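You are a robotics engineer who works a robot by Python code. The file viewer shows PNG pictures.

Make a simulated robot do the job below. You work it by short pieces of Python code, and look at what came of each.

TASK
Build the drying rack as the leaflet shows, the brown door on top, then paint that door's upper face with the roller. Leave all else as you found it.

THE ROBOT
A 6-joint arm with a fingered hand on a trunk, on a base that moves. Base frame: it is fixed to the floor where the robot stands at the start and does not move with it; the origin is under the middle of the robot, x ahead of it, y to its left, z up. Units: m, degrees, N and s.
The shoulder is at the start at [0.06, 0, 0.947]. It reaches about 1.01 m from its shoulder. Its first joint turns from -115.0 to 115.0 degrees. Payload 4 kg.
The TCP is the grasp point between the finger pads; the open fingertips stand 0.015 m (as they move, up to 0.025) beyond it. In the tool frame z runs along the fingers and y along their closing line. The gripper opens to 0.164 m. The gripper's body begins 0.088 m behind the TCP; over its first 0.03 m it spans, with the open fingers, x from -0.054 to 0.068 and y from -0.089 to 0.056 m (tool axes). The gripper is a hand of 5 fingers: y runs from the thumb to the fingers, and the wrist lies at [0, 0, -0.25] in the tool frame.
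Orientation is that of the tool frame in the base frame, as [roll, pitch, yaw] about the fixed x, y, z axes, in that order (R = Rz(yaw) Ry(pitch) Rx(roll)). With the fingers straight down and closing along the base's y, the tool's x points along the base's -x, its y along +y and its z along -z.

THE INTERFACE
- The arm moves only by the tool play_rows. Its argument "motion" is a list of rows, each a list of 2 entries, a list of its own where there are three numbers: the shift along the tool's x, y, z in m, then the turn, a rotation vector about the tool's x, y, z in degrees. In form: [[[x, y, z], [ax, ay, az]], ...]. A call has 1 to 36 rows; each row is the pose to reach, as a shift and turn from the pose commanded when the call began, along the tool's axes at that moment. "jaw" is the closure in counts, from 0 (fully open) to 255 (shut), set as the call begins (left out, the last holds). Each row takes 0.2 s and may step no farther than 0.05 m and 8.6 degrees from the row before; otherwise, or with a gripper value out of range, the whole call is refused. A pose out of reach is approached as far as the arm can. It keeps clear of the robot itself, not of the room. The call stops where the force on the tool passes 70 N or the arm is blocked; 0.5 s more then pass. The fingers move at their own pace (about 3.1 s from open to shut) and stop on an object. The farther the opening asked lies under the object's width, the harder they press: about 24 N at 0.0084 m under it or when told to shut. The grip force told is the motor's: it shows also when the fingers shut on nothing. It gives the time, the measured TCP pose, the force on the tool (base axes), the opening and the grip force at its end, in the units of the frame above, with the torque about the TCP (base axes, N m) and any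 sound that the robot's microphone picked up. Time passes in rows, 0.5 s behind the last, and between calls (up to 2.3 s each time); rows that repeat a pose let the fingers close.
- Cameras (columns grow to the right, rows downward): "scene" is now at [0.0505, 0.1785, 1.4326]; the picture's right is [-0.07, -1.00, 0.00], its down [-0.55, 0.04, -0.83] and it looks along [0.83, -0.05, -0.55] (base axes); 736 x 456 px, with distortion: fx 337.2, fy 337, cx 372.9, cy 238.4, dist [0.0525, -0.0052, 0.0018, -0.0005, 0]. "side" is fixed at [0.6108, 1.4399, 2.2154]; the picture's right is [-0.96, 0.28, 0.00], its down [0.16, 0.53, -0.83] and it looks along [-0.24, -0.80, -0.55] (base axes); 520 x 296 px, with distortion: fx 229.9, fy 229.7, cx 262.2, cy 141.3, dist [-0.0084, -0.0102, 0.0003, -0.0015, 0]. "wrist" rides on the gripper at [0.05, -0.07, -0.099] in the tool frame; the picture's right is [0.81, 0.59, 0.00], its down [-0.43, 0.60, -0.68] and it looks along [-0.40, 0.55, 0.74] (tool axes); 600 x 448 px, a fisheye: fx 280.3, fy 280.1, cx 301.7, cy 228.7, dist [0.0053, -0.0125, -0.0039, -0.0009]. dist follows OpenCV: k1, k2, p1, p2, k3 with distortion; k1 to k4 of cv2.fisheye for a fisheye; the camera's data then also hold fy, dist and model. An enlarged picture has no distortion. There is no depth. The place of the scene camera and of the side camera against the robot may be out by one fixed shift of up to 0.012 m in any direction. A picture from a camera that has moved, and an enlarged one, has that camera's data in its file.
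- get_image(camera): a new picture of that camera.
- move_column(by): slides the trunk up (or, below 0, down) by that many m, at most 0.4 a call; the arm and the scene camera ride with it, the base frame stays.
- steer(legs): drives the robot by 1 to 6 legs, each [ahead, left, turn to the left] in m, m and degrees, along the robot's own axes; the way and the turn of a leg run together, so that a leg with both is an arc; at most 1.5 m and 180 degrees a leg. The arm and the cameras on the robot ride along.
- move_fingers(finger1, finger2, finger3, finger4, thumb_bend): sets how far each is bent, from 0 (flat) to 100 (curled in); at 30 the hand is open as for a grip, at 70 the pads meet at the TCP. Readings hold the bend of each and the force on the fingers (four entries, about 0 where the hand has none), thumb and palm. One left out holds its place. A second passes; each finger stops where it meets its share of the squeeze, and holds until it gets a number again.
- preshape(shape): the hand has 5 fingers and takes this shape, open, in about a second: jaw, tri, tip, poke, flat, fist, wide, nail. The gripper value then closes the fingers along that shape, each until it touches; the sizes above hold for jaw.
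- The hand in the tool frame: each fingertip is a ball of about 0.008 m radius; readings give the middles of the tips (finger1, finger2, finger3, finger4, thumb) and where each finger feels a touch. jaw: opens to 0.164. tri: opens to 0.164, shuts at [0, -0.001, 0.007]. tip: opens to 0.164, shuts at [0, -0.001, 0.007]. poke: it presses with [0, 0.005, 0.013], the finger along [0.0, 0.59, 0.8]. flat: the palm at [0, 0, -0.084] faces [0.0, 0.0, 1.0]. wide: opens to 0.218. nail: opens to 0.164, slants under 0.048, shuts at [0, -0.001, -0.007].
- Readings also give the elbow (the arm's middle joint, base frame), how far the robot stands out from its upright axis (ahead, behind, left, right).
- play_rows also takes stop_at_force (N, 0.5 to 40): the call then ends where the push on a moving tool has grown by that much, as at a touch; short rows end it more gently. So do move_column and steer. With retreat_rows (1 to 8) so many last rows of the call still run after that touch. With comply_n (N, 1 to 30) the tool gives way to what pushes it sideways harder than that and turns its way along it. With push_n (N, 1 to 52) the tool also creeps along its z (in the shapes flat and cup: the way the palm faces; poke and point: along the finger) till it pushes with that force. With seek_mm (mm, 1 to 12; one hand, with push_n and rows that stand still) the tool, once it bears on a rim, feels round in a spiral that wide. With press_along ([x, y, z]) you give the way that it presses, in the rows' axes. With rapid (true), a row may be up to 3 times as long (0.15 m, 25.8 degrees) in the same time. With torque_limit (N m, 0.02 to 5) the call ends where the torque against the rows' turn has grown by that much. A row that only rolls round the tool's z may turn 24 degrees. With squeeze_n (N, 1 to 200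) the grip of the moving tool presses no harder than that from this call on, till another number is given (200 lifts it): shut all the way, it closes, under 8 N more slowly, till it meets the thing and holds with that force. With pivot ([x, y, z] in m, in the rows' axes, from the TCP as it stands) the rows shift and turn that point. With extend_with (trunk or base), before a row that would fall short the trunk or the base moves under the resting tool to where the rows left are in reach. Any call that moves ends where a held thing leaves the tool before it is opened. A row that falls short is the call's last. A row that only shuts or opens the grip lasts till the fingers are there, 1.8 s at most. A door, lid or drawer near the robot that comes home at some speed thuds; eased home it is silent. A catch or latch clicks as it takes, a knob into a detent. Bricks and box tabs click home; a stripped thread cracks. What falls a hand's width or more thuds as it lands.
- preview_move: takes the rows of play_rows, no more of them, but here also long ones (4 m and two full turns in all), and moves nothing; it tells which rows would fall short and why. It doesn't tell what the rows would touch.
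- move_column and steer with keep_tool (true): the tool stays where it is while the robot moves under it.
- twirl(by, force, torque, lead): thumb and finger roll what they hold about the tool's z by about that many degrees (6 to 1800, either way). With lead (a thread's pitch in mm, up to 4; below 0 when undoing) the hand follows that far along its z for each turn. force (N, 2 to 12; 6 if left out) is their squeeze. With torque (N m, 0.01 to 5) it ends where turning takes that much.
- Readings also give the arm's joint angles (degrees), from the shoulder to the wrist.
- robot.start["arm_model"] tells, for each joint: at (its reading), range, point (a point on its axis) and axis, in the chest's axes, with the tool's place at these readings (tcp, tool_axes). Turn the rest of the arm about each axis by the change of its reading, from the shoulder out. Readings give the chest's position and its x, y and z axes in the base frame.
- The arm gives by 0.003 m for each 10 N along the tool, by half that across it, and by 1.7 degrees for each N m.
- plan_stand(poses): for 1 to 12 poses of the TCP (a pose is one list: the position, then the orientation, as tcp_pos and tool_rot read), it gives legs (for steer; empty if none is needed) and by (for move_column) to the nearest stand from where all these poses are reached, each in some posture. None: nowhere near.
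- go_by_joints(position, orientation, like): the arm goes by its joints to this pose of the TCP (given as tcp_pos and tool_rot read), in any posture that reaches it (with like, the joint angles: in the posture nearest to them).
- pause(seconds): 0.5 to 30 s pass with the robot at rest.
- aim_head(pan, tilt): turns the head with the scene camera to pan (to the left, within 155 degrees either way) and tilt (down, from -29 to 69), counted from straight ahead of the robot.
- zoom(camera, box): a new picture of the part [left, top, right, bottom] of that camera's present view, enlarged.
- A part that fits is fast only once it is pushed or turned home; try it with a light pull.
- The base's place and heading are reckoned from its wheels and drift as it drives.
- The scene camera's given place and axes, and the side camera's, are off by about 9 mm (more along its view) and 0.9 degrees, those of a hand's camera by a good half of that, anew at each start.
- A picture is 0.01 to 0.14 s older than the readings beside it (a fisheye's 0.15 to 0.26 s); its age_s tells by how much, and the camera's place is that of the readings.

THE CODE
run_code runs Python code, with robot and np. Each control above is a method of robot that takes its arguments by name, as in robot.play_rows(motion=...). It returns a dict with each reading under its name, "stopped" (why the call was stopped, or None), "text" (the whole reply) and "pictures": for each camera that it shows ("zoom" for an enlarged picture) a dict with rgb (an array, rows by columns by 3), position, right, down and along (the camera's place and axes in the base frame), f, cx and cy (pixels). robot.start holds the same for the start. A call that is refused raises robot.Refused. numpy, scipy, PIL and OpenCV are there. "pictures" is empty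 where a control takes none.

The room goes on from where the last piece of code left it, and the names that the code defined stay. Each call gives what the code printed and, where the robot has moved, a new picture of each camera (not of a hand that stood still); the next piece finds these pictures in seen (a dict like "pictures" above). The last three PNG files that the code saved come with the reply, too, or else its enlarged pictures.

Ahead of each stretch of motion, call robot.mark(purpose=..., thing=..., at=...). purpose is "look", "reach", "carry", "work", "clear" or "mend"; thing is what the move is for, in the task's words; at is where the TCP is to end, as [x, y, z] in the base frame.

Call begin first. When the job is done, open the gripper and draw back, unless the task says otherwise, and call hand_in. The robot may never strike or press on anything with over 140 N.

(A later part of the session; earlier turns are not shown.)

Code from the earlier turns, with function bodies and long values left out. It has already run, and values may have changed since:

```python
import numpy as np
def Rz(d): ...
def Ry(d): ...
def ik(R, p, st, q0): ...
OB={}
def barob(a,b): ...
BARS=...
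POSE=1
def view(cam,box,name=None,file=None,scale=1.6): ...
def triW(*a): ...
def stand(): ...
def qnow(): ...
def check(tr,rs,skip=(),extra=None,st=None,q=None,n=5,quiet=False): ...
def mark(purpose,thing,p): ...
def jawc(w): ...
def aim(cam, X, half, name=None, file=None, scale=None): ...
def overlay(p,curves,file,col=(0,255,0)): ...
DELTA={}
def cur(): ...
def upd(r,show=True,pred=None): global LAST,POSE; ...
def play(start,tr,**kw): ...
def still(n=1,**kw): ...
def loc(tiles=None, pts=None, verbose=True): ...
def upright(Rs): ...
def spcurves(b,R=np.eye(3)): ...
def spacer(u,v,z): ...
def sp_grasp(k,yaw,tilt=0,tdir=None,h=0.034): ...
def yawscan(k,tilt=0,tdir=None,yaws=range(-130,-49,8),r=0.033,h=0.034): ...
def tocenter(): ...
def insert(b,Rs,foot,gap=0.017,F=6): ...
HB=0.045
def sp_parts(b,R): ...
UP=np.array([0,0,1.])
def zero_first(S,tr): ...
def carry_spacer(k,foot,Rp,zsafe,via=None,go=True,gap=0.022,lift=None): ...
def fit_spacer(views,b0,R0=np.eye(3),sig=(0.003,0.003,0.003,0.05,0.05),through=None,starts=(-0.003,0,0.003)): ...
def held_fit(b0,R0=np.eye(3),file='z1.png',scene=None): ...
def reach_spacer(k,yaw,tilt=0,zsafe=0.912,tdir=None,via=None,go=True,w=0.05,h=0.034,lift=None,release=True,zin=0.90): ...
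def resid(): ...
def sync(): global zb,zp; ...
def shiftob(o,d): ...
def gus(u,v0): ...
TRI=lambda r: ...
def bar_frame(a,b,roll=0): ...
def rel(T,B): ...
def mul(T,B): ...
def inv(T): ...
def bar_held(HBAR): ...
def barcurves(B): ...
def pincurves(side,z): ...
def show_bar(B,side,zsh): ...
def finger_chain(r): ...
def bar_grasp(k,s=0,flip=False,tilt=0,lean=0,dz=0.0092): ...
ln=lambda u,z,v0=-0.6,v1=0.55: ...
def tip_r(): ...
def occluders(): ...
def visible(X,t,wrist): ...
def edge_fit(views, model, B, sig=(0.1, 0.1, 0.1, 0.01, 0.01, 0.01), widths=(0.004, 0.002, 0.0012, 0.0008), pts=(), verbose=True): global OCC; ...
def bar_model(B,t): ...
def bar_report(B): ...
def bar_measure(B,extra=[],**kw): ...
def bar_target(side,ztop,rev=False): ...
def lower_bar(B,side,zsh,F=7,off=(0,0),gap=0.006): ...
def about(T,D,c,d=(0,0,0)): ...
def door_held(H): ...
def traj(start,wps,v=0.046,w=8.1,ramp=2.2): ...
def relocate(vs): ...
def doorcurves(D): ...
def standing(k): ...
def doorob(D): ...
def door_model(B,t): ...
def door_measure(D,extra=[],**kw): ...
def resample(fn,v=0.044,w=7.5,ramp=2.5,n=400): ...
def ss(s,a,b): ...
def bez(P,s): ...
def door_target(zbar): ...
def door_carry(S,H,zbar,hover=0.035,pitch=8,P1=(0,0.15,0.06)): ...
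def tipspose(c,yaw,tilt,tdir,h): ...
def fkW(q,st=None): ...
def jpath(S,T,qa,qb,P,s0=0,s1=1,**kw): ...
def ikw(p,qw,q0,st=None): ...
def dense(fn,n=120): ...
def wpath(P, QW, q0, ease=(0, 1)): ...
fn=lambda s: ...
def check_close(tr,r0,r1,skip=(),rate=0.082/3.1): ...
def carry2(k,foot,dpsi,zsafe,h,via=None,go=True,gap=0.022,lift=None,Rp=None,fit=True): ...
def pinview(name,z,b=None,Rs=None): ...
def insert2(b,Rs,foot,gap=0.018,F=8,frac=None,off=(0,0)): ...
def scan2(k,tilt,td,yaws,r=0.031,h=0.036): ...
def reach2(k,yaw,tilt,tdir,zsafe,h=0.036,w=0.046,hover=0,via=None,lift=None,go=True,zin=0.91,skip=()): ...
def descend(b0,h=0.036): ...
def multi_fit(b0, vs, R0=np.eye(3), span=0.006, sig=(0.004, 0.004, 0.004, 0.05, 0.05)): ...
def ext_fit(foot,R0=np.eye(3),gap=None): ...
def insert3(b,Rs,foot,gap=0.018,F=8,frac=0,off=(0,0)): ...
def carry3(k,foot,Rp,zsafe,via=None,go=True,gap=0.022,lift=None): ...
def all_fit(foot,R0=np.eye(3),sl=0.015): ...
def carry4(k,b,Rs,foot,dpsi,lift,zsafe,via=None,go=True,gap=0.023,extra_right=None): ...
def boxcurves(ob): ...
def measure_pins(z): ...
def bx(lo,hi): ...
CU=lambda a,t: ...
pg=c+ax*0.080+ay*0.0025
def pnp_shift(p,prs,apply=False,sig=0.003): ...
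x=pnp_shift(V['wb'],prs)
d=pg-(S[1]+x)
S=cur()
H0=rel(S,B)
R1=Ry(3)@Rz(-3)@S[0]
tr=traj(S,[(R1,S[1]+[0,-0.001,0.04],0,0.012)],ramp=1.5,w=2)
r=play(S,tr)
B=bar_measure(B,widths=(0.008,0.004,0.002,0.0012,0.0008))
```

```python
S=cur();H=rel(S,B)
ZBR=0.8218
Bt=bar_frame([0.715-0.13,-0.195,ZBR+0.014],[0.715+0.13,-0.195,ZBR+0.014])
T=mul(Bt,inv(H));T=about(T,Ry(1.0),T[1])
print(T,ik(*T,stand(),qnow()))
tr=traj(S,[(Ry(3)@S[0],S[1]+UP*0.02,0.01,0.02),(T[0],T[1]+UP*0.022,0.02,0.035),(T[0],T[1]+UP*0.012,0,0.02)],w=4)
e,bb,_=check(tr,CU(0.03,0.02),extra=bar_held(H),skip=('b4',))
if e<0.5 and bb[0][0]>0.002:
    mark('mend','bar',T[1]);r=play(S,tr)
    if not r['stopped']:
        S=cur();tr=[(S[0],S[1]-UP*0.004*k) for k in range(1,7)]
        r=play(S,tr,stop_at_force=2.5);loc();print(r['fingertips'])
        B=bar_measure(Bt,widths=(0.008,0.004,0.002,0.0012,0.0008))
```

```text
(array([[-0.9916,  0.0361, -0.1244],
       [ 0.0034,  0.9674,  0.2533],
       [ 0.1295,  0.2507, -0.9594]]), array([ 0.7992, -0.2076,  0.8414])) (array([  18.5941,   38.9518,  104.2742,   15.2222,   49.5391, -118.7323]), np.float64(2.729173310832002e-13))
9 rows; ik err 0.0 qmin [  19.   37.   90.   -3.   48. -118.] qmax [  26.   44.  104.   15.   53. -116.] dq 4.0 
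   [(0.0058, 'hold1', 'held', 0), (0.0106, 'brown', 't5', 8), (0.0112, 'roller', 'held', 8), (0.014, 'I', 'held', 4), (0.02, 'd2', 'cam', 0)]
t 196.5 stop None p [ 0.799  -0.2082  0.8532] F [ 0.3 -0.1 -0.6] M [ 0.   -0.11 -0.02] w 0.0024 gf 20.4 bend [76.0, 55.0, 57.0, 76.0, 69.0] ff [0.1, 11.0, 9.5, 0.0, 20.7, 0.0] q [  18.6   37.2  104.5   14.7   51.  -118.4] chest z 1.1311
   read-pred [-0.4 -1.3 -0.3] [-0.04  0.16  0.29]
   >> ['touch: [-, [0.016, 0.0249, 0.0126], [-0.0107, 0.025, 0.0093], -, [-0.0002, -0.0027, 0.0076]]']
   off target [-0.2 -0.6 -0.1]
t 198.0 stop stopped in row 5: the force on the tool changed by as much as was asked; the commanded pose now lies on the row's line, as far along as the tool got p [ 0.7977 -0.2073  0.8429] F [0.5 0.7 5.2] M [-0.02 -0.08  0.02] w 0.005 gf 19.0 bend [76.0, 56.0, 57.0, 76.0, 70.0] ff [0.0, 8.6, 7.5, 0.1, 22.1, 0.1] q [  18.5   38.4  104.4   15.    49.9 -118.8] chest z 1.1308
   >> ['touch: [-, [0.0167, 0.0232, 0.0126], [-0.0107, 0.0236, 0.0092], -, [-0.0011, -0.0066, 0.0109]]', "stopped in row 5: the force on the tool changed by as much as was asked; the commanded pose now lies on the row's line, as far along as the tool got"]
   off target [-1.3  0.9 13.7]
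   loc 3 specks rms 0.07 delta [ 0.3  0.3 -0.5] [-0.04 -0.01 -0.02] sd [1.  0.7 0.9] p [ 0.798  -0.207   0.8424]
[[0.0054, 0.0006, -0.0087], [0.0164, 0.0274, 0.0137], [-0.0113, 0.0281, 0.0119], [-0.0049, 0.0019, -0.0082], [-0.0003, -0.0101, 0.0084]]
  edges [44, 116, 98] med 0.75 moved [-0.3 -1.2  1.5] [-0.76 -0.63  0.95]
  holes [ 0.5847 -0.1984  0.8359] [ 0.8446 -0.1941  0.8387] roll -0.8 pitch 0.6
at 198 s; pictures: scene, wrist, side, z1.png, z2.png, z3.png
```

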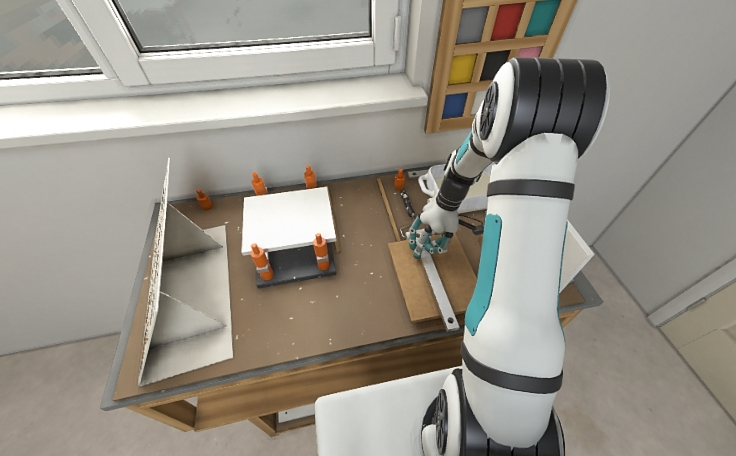

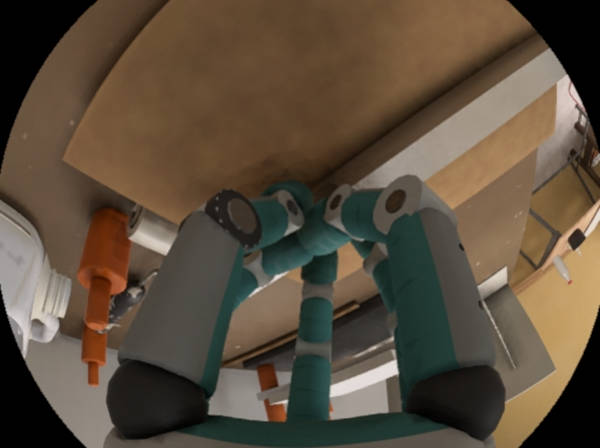

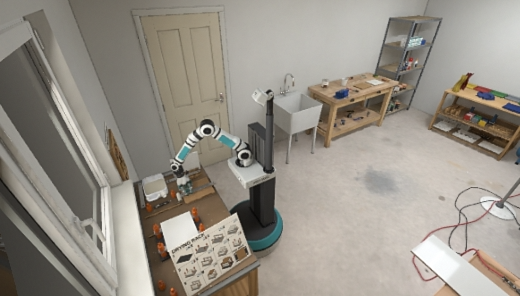

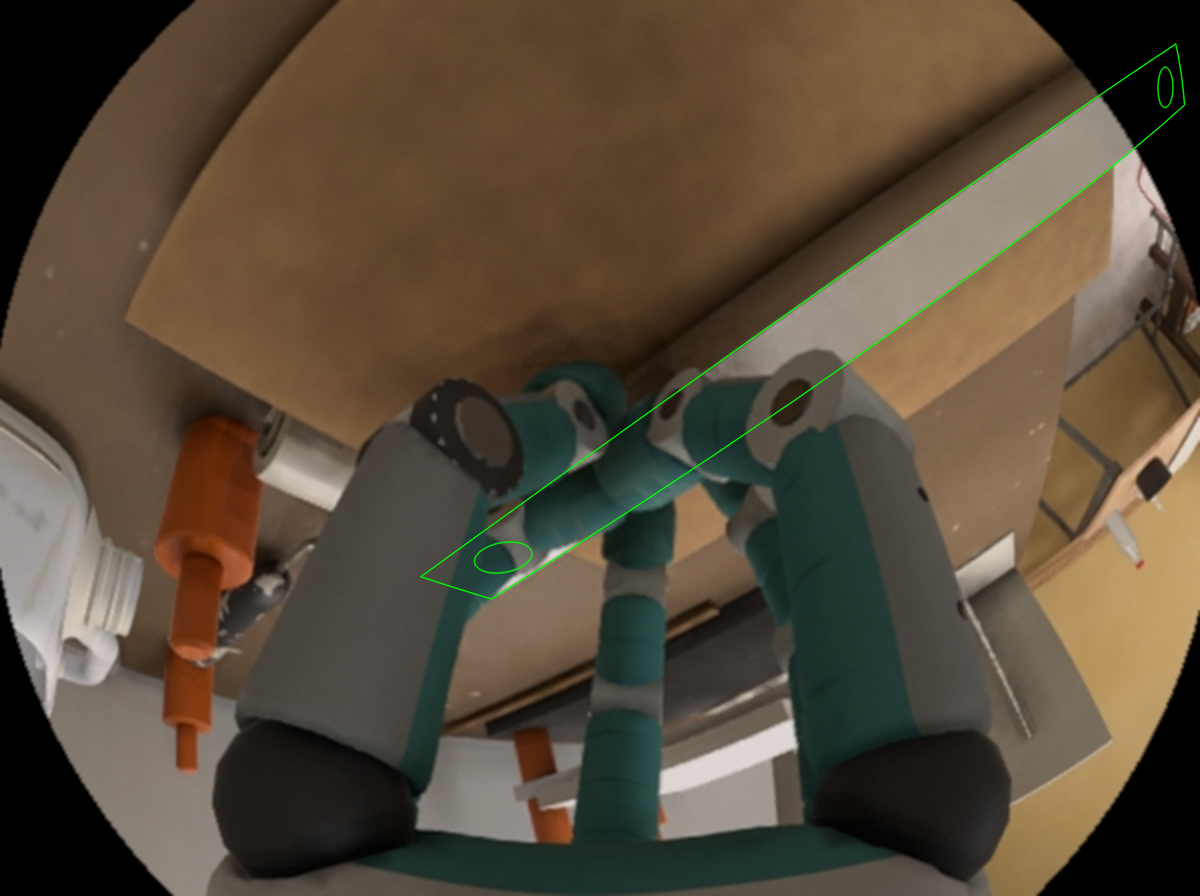

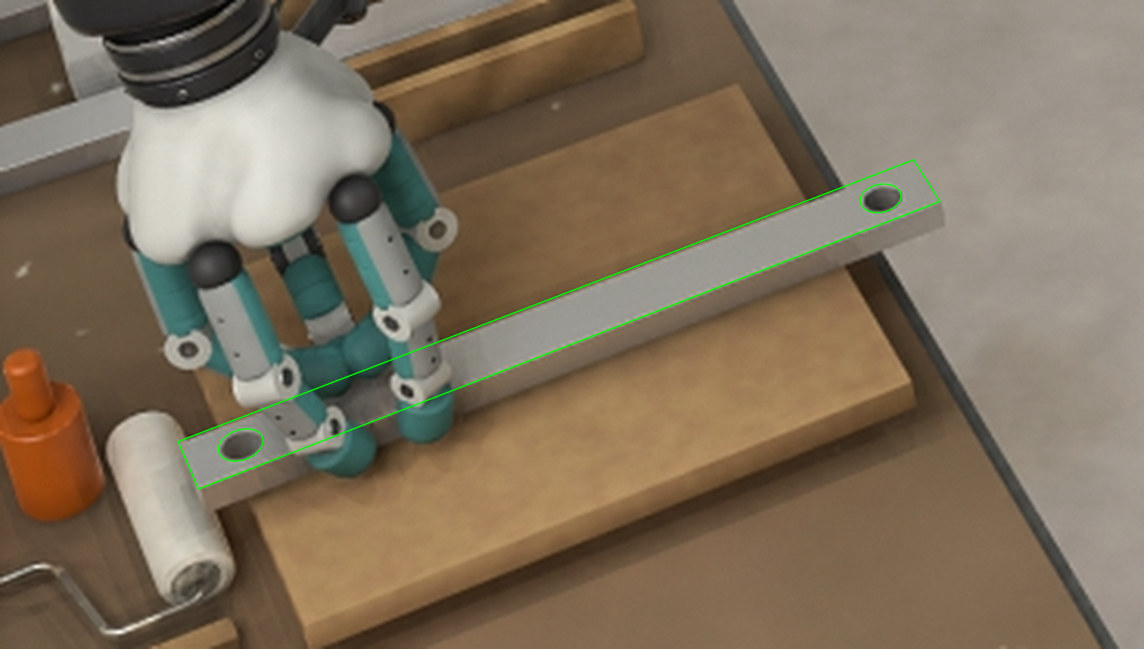

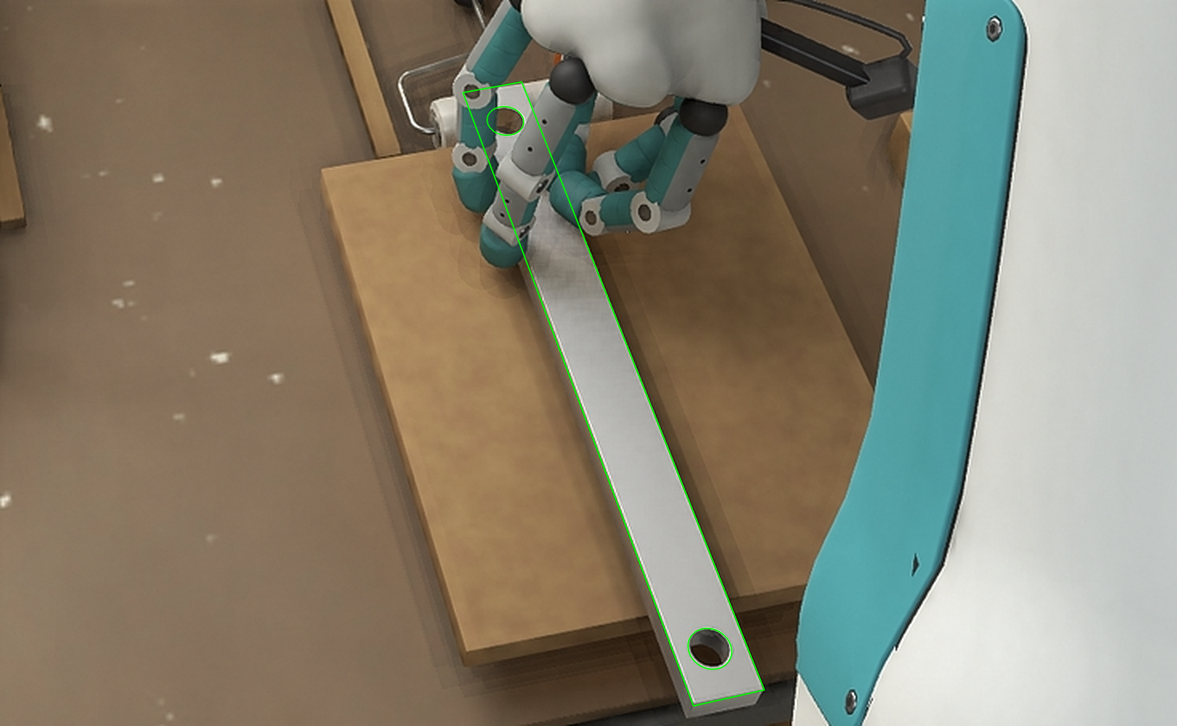

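```python
r=upd(robot.move_fingers(finger2=50,finger3=50));print(r['fingertips'])
BARS['b4']=(np.array([0.5847,-0.1984,ZBR+0.014]),np.array([0.8446,-0.1941,ZBR+0.014]));OB['b4']=barob(*BARS['b4'])
S=cur();Rg,pg=bar_grasp('b4',s=0)
tr=traj(S,[(None,S[1]+[0,-0.004,0.03],0.012,0.025),(Rg,pg+UP*0.055,0,0.035)],w=5)
e,bb,_=check(tr[2:],CU(0.04,0.012))
mark('mend','bar',pg)
play(S,tr);upd(robot.preshape(shape='tri'));loc()
B=bar_measure(bar_frame(*BARS['b4']))
```

```text
t 199.5 stop None p [ 0.7974 -0.2076  0.8412] F [-0.2  0.1  0.5] M [-0.01  0.01  0.  ] w 0.003 gf 0.6 bend [77.0, 49.0, 51.0, 78.0, 72.0] ff [0.0, 0.0, 0.1, 0.0, 0.1, 0.0] q [  18.6   38.5  104.6   15.1   49.4 -119. ] chest z 1.1307
   >> ['mean force: [-0.04, 0.19, 0.4]']
[[0.0057, 0.0016, -0.0122], [0.0274, 0.041, 0.012], [-0.0238, 0.0404, 0.0094], [-0.0056, 0.002, -0.0105], [0.0003, -0.0046, 0.0037]]
6 rows; ik err 0.0 qmin [  13.   17.  107.   -0.   33. -118.] qmax [  19.   34.  130.   14.   51. -104.] dq 7.0 
   [(0.018, 'b4', 't4', 0), (0.0303, 'brown', 't5', 0), (0.0555, 'roller', 't3', 0), (0.0651, 'bench', 't5', 0), (0.0734, 'I', 'f4', 0)]
t 201.5 stop None p [ 0.7158 -0.1937  0.8919] F [ 0.6 -0.2 -0.1] M [-0.02  0.01 -0.04] w 0.0031 gf 0.1 bend [77.0, 50.0, 50.0, 78.0, 69.0] ff [0.1, 0.1, 0.0, 0.0, 0.0, 0.1] q [  13.1   16.6  129.7    0.    33.7 -104. ] chest z 1.1307
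   read-pred [3.  0.9 0.3] [-0.1   0.1  -0.16]
   off target [1.2 0.3 0.1]
t 202.4 stop None p [ 0.7172 -0.1934  0.8918] F [ 0.2  0.4 -0.1] M [ 0.02 -0.03  0.  ] w 0.1565 gf 0.1 bend [13.0, 30.0, 30.0, 10.0, 32.0] ff [0.1, 0.1, 0.0, 0.0, 0.0, 0.0] q [  13.1   16.7  129.6    0.    33.9 -104.1] chest z 1.1307
   loc 9 specks rms 0.53 delta [-1.5  1.2  0.1] [ 0.09 -0.01  0.06] sd [0.3 0.6 0.4] p [ 0.7157 -0.1922  0.8919]
  edges [38, 28, 48] med 0.4 moved [ 0.4 -0.  -0.6] [12.56  0.11 -0.96]
  holes [ 0.5851 -0.1963  0.8356] [ 0.8451 -0.1963  0.8347] roll 12.6 pitch -0.2
at 203 s; pictures: scene, wrist, side, z1.png, z2.png, z3.png
```

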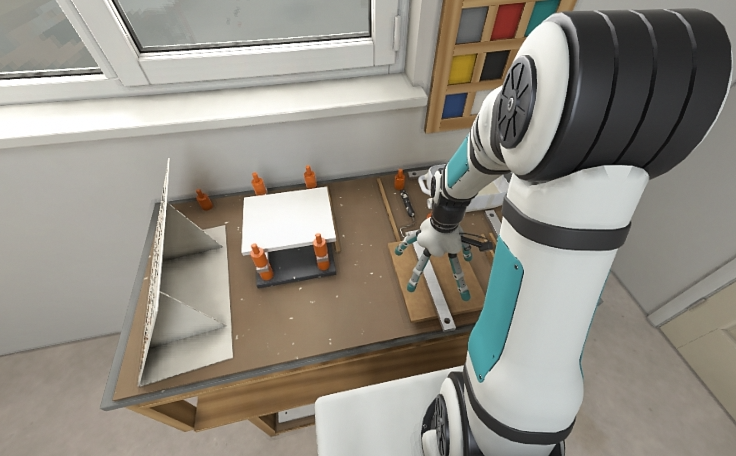

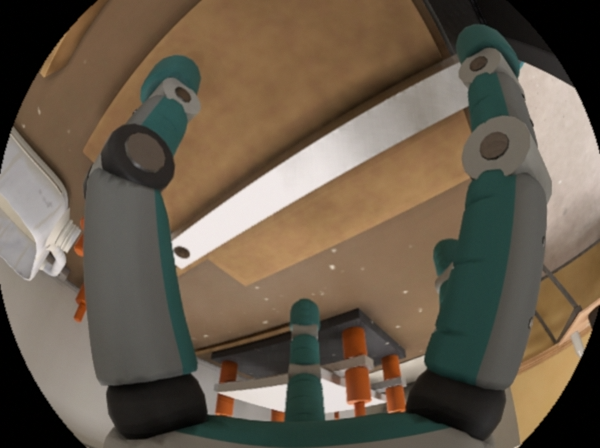

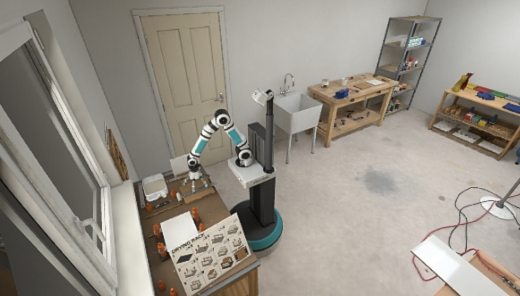

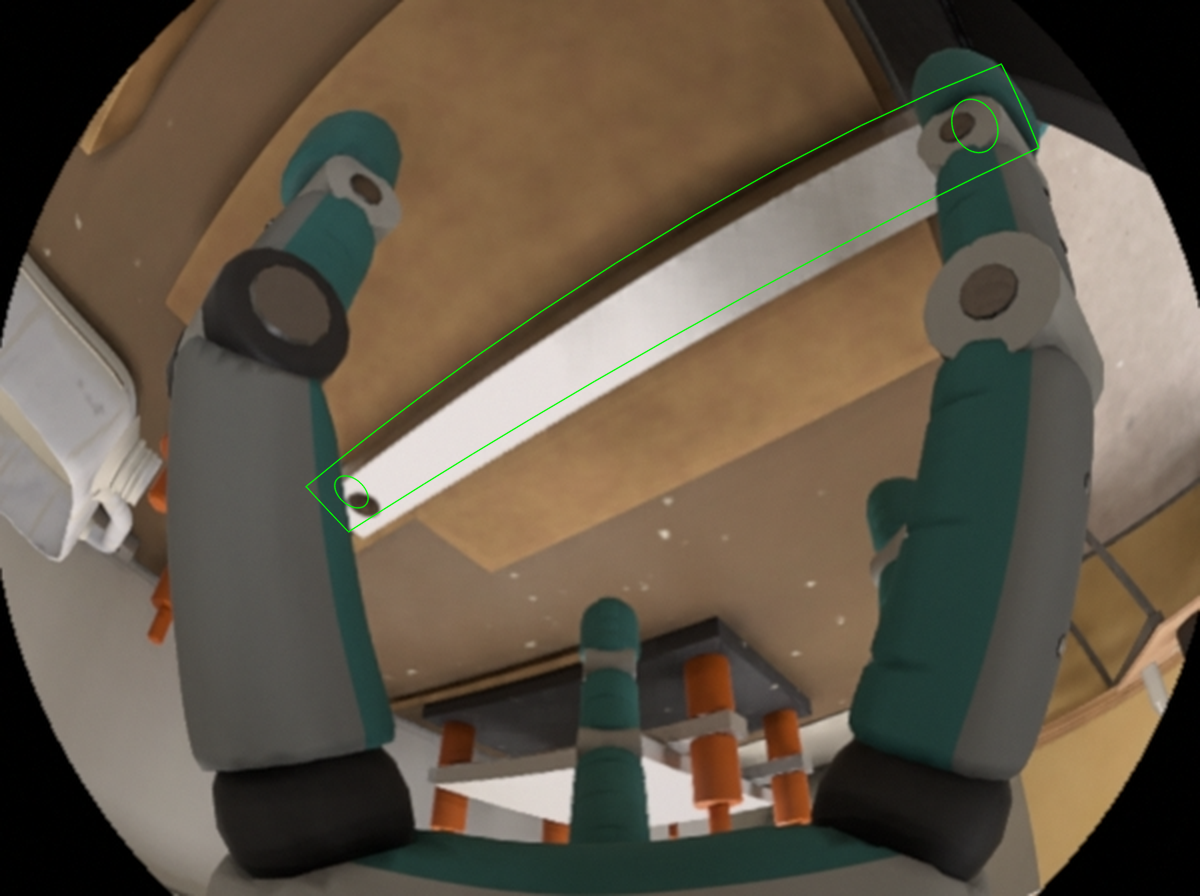

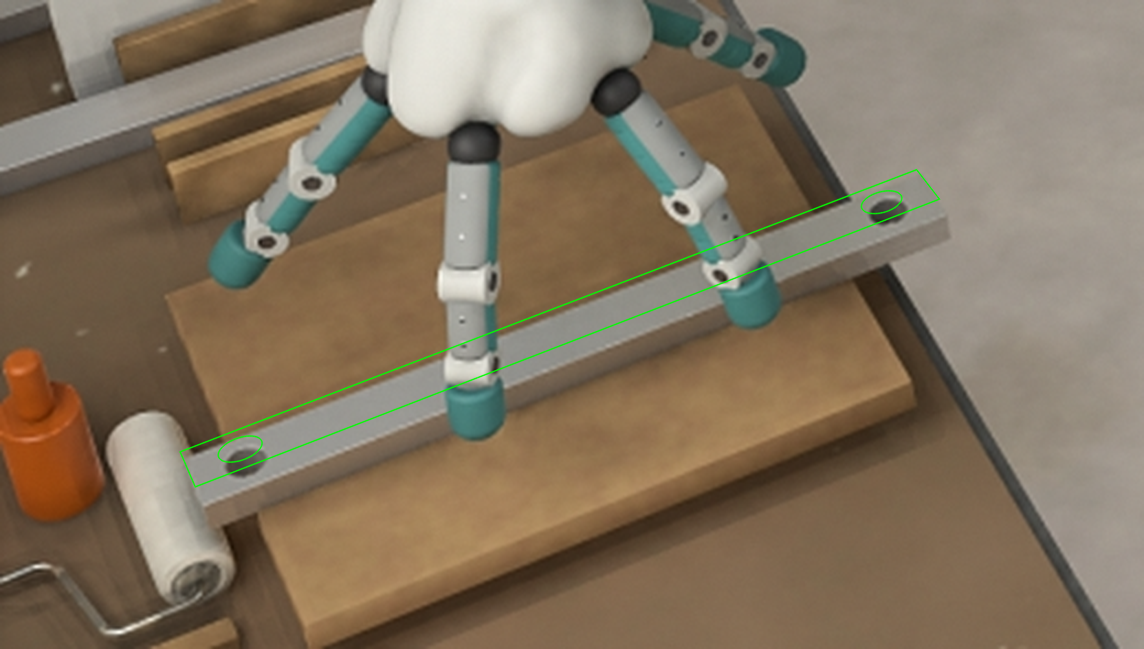

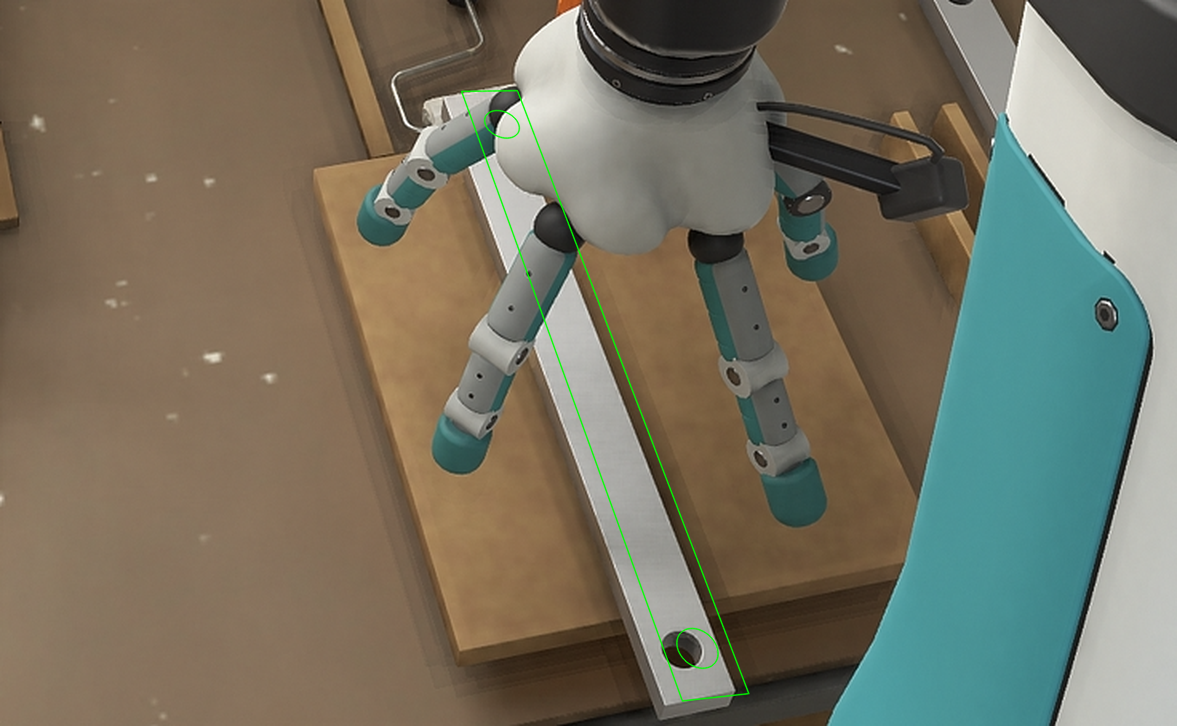

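```python
a=triW(('sb',(682,650)),('db',(887,209)));b=triW(('wb',(364,504)),('db',(245,462)));print(a,b)
B=bar_frame(np.r_[a[0][:2],ZBR+0.014],np.r_[b[0][:2],ZBR+0.014])
B=bar_measure(B,sig=(0.003,0.003,0.05,0.005,0.005,0.001),widths=(0.002,0.0012,0.0008))
BARS['b4']=(B[1]-B[0][:,0]*0.13,B[1]+B[0][:,0]*0.13);OB['b4']=barob(*BARS['b4'])
```

```text
(array([ 0.585 , -0.1901,  0.8365]), array([0.0002, 0.0002])) (array([ 0.8454, -0.188 ,  0.835 ]), array([0.0003, 0.0003]))
  edges [88, 138, 95] med 0.27 moved [ 0.2 -0.2 -0.5] [-0.06  0.04  0.02]
  holes [ 0.5854 -0.1903  0.8354] [ 0.8454 -0.1882  0.8352] roll -0.1 pitch -0.0
at 203 s; pictures: z1.png, z2.png, z3.png
```

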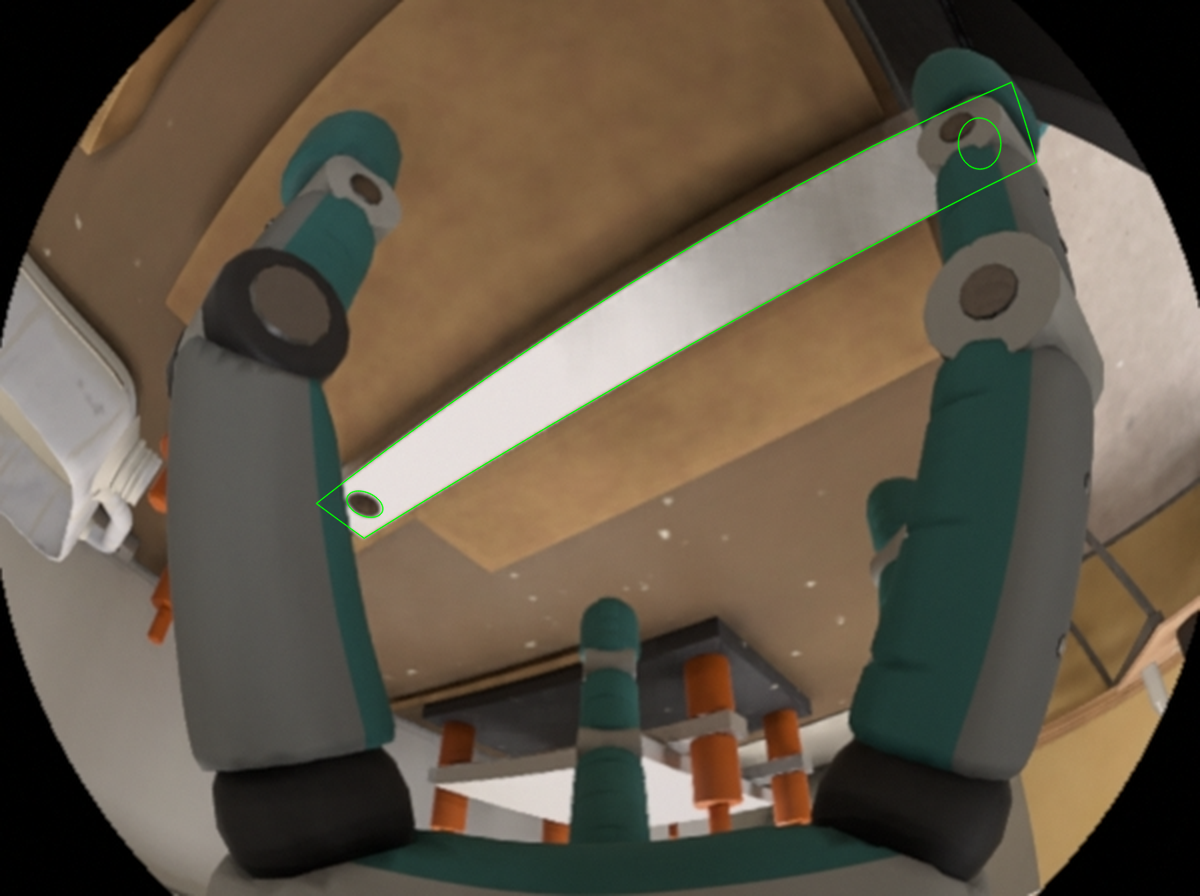

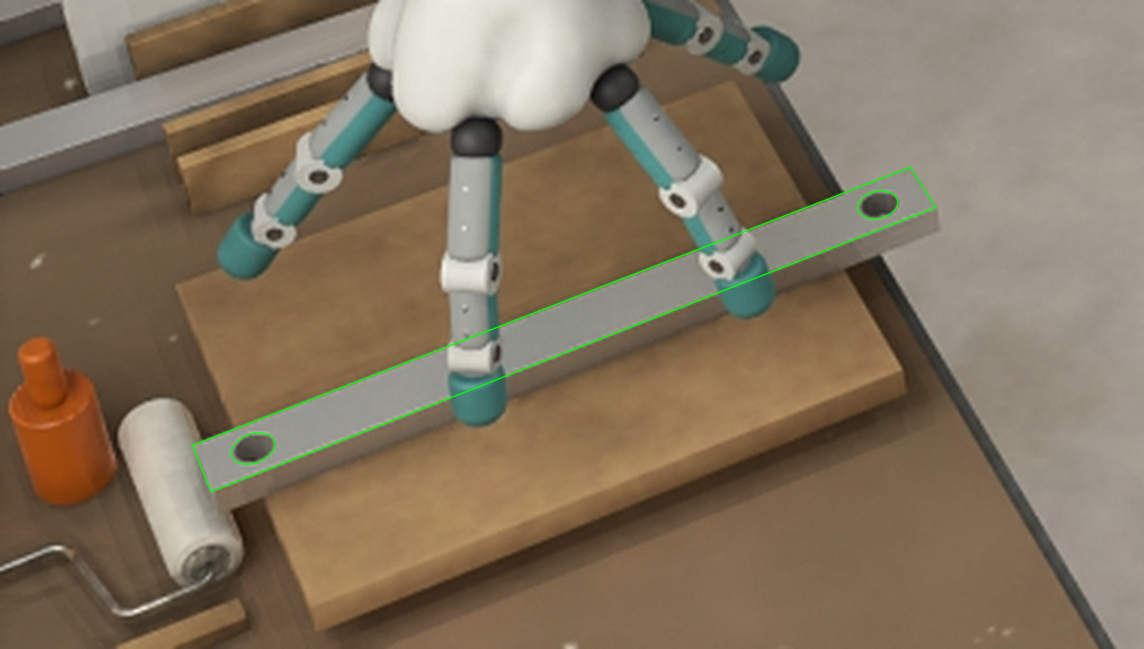

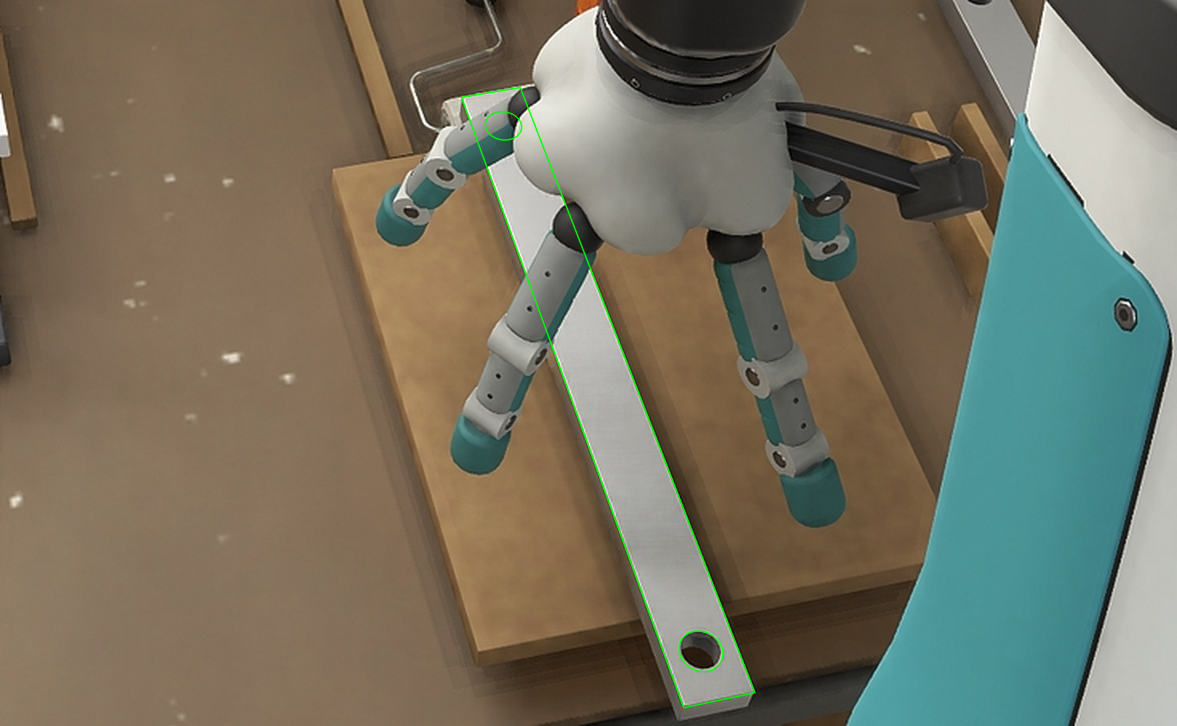

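```python
ZB1=0.8646;ZS2=ZB1+HB;ZB2=ZS2+0.0143
def pick_bar(k,s=0,flip=False,w=0.05,F=3,pre=0.02):
    S=cur();Rg,pg=bar_grasp(k,s=s,flip=flip)
    tr=traj(S,[(Rg,pg+UP*pre,0.006,0.008),(Rg,pg-UP*0.003,0,0.005)],ramp=1)
    mark('reach','bar',pg);r=play(S,tr,jaw=jawc(w),stop_at_force=F)
    S=cur();r=play(S,[(S[0],S[1]+UP*0.0003)]*4,jaw=255);print(r['fingertips']);loc();return r
r=pick_bar('b4')
B=bar_measure(B,sig=(0.03,0.02,0.03,0.003,0.003,0.002),widths=(0.003,0.002,0.0012,0.0008));print(rel(cur(),B))
```

```text
t 205.6 stop stopped in row 11: the force on the tool changed by as much as was asked; the commanded pose now lies on the row's line, as far along as the tool got p [ 0.7159 -0.1878  0.8388] F [ 0.6 -0.8 -0.7] M [-0.02 -0.01  0.05] w 0.0454 gf 15.3 bend [12.0, 64.0, 64.0, 11.0, 60.0] ff [0.0, 1.6, 1.9, 0.0, 3.6, 0.0] q [  12.5   24.1  129.9    0.    25.7 -103. ] chest z 1.1306
   >> ['touch: [-, [0.0134, 0.0115, 0.0034], [-0.013, 0.0116, 0.0029], -, [-0.0003, -0.0155, 0.0016]]', "stopped in row 11: the force on the tool changed by as much as was asked; the commanded pose now lies on the row's line, as far along as the tool got"]
   off target [ 0.5 -0.8  5.5]
t 207.0 stop None p [ 0.7152 -0.1878  0.8394] F [-0.4 -0.6 -0.2] M [-0.02 -0.    0.  ] w 0.0395 gf 24.2 bend [20.0, 65.0, 65.0, 25.0, 61.0] ff [0.1, 8.8, 9.0, 0.0, 17.5, 0.0] q [  12.4   24.   130.2   -0.1   25.6 -102.8] chest z 1.1307
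   read-pred [-1.7  0.   0.5] [-0.02  0.    0.01]
   >> ['mean force: [-0.32, -0.24, 0.06]', 'touch: [-, [0.0107, 0.0124, 0.0035], [-0.0112, 0.0127, 0.003], -, [0.0003, -0.0155, 0.0029]]']
   off target [-0.7  0.   0.3]
[[0.0948, -0.0307, 0.0031], [0.0107, 0.0159, 0.0034], [-0.0117, 0.017, 0.0036], [-0.0911, -0.0301, 0.0044], [-0.0003, -0.0217, 0.0027]]
   loc 3 specks rms 0.47 delta [-1.2  1.3 -0. ] [0.01 0.02 0.05] sd [0.6 1.1 0.8] p [ 0.714  -0.1865  0.8394]
  edges [48, 129, 91] med 0.48 moved [-1.2  0.3  0.2] [-0.58  0.06 -0.09]
  holes [ 0.5842 -0.1899  0.8357] [ 0.8442 -0.1881  0.8353] roll -0.6 pitch -0.1
(array([[-1.    , -0.0002, -0.0049],
       [-0.0002,  1.    ,  0.0098],
       [ 0.0049,  0.0098, -0.9999]]), array([-0.0002, -0.0025,  0.0039]))
at 207 s; pictures: scene, wrist, side, z1.png, z2.png, z3.png
```

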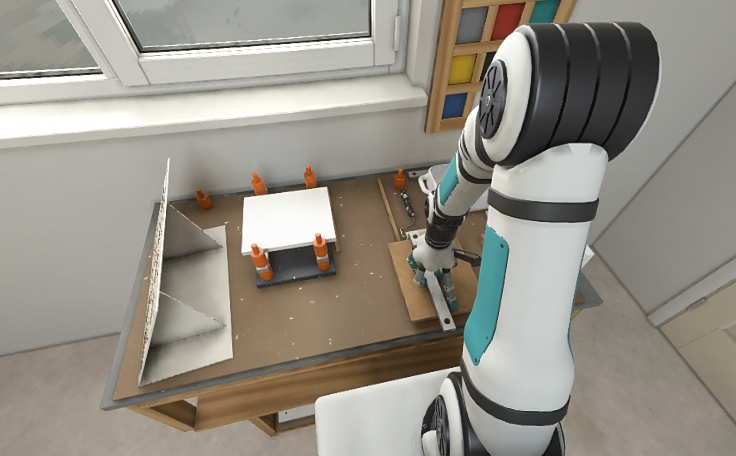

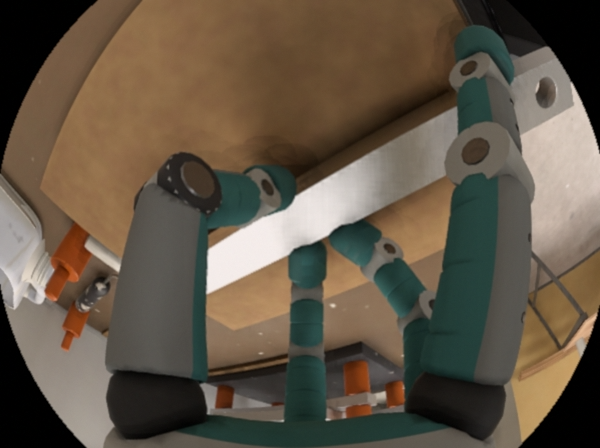

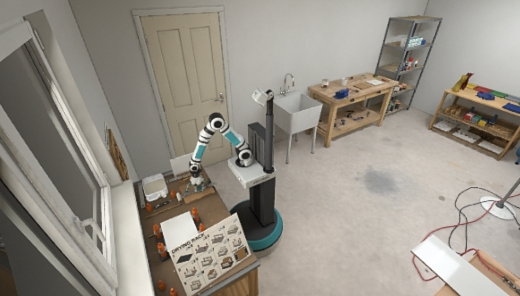

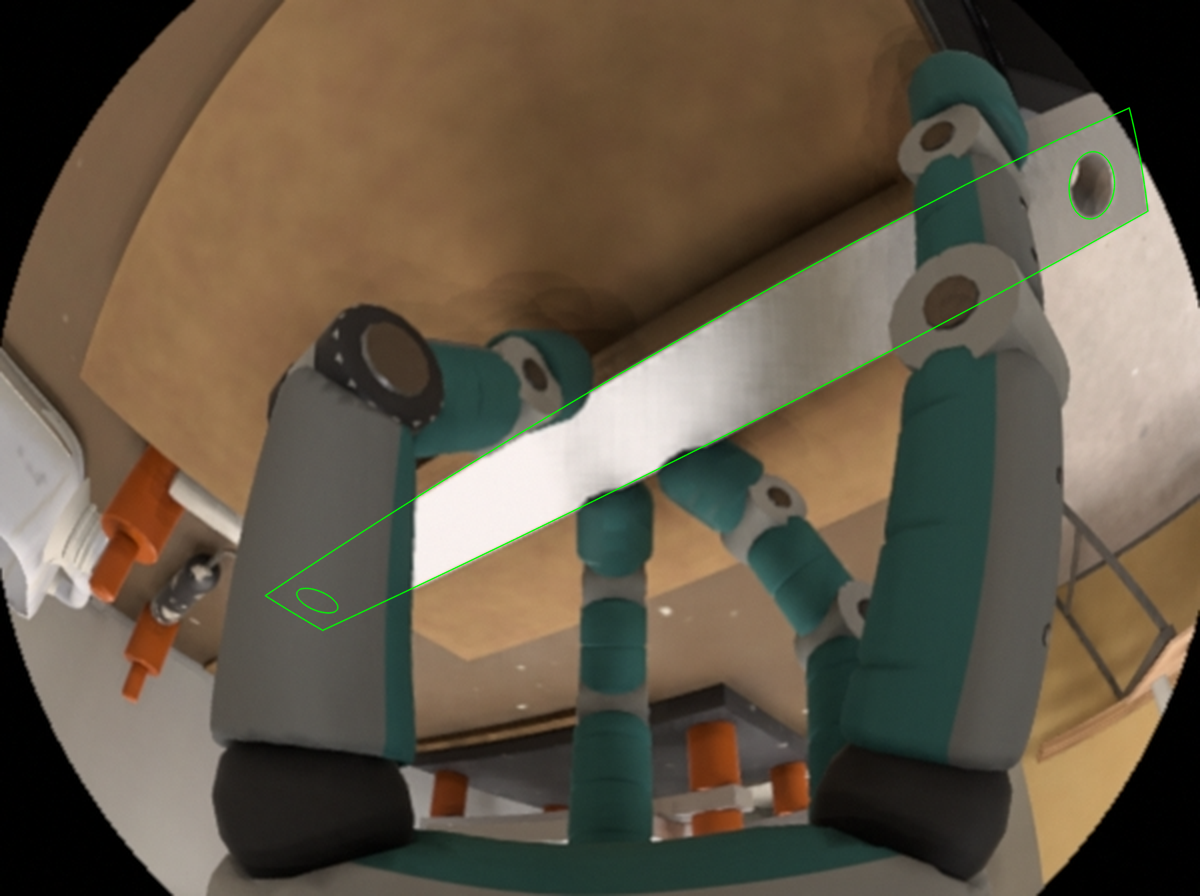

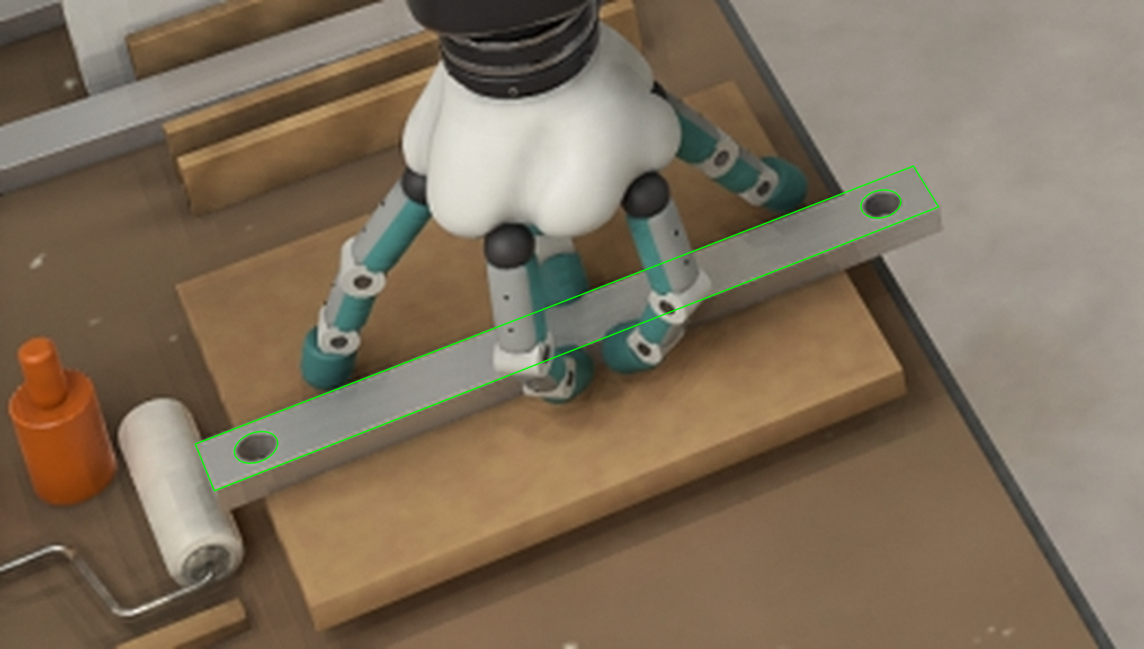

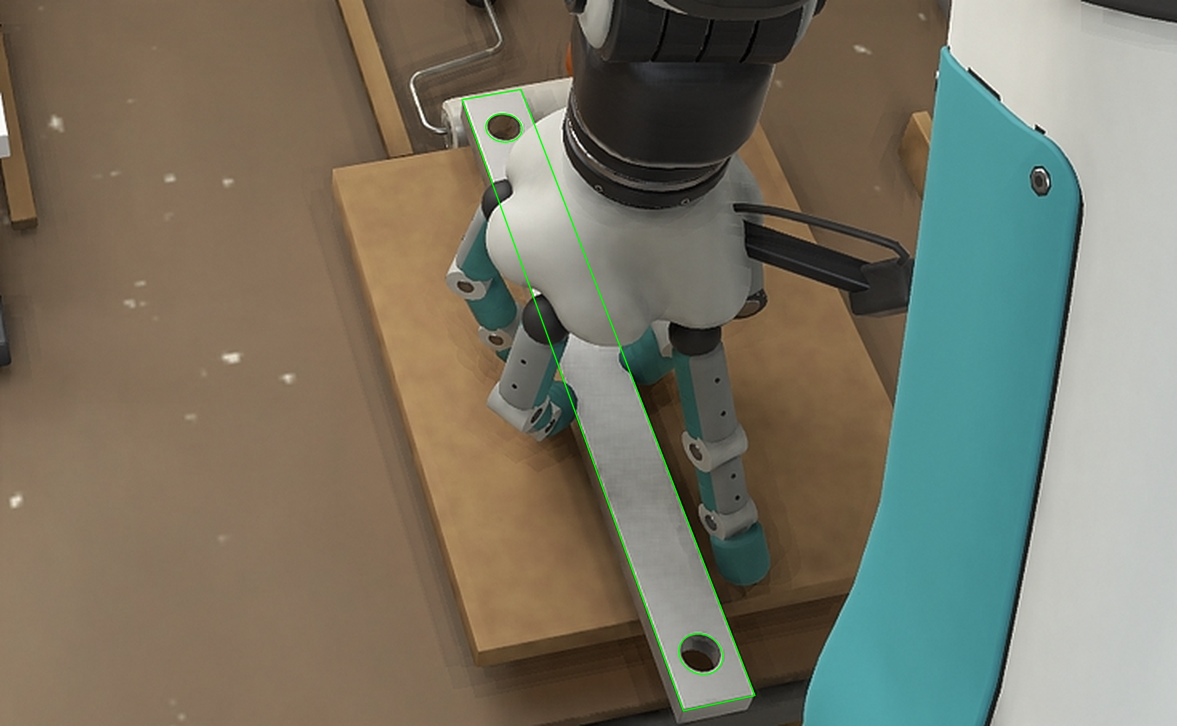

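```python
S=cur();mark('mend','bar',S[1]-UP*0.002)
r=play(S,[S,S,S],jaw=jawc(0.05));print(r['fingertips'])
S=cur();r=play(S,[(S[0],S[1]-UP*d) for d in(0.002,0.004,0.006)],stop_at_force=2.5);print(r['fingertips'])
S=cur();r=play(S,[(S[0],S[1]+UP*0.0005)]*4,jaw=255);print(r['fingertips']);loc()
B=bar_measure(B,sig=(0.03,0.02,0.03,0.003,0.003,0.002),widths=(0.003,0.002,0.0012,0.0008));print(rel(cur(),B))
```

```text
t 208.9 stop None p [ 0.7148 -0.1878  0.8396] F [-0.  -0.4  0.4] M [0.   0.04 0.01] w 0.0499 gf 0.0 bend [8.0, 58.0, 58.0, 0.0, 58.0] ff [0.0, 0.3, 0.1, 0.0, 0.1, 0.0] q [  12.4   24.   130.2    0.    25.6 -102.8] chest z 1.1307
   read-pred [-1.  -0.1  0.3] [-0.01  0.01  0.03]
   >> ['mean force: [0.09, 0.18, 0.58]']
   off target [-0.  -0.4  0.2]
[[0.1087, -0.0357, -0.0081], [0.0181, 0.0261, 0.0056], [-0.0189, 0.026, 0.0064], [-0.1114, -0.0364, -0.0092], [0.0, -0.0312, 0.006]]
t 209.9 stop stopped in row 2: the force on the tool changed by as much as was asked; the commanded pose now lies on the row's line, as far along as the tool got p [ 0.7143 -0.1879  0.8392] F [-0.3 -0.  -0.4] M [-0.01 -0.02  0.03] w 0.0514 gf 0.0 bend [7.0, 58.0, 58.0, 0.0, 57.0] ff [0.1, 0.1, 0.0, 0.0, 0.0, 0.1] q [  12.5   23.9  130.2    0.    25.7 -102.9] chest z 1.1306
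   >> ["stopped in row 2: the force on the tool changed by as much as was asked; the commanded pose now lies on the row's line, as far along as the tool got"]
   off target [ 0.4 -1.1  5.6]
[[0.108, -0.0349, -0.0075], [0.018, 0.027, 0.006], [-0.019, 0.0264, 0.006], [-0.1114, -0.0364, -0.0092], [0.0005, -0.0332, 0.0068]]
t 212.4 stop None p [ 0.7141 -0.1884  0.8395] F [ 0.4 -0.1 -0.9] M [-0.02 -0.    0.  ] w 0.0307 gf 24.4 bend [18.0, 65.0, 65.0, 21.0, 63.0] ff [0.0, 10.9, 11.5, 0.0, 22.6, 0.0] q [  12.6   23.9  130.3    0.    25.5 -103. ] chest z 1.1307
   read-pred [-0.1 -0.7  0.3] [-0.03  0.    0.02]
   >> ['mean force: [-0.23, 0.05, 0.06]', 'touch: [-, [0.01, 0.0132, 0.0057], [-0.0099, 0.0118, 0.005], -, [-0.0001, -0.0158, 0.0048]]']
   off target [-0.3 -0.4 -0.1]
[[0.099, -0.032, 0.0009], [0.0102, 0.0183, 0.005], [-0.0105, 0.0171, 0.0052], [-0.0954, -0.0316, 0.0028], [-0.0001, -0.0201, 0.0048]]
   loc 5 specks rms 0.18 delta [-1.   0.6 -0.1] [0.   0.03 0.01] sd [0.4 0.9 0.7] p [ 0.7131 -0.1878  0.8395]
  edges [45, 127, 91] med 0.43 moved [-0.  -0.5  0.6] [ 0.58  0.24 -0.14]
  holes [ 0.5842 -0.19    0.8368] [ 0.8442 -0.1889  0.8353] roll -0.1 pitch -0.3
(array([[-1.    , -0.0021, -0.0088],
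       [-0.0021,  1.    , -0.0004],
       [ 0.0088, -0.0003, -1.    ]]), array([-0.0011, -0.0017,  0.0034]))
at 212 s; pictures: scene, wrist, side, z1.png, z2.png, z3.png
```

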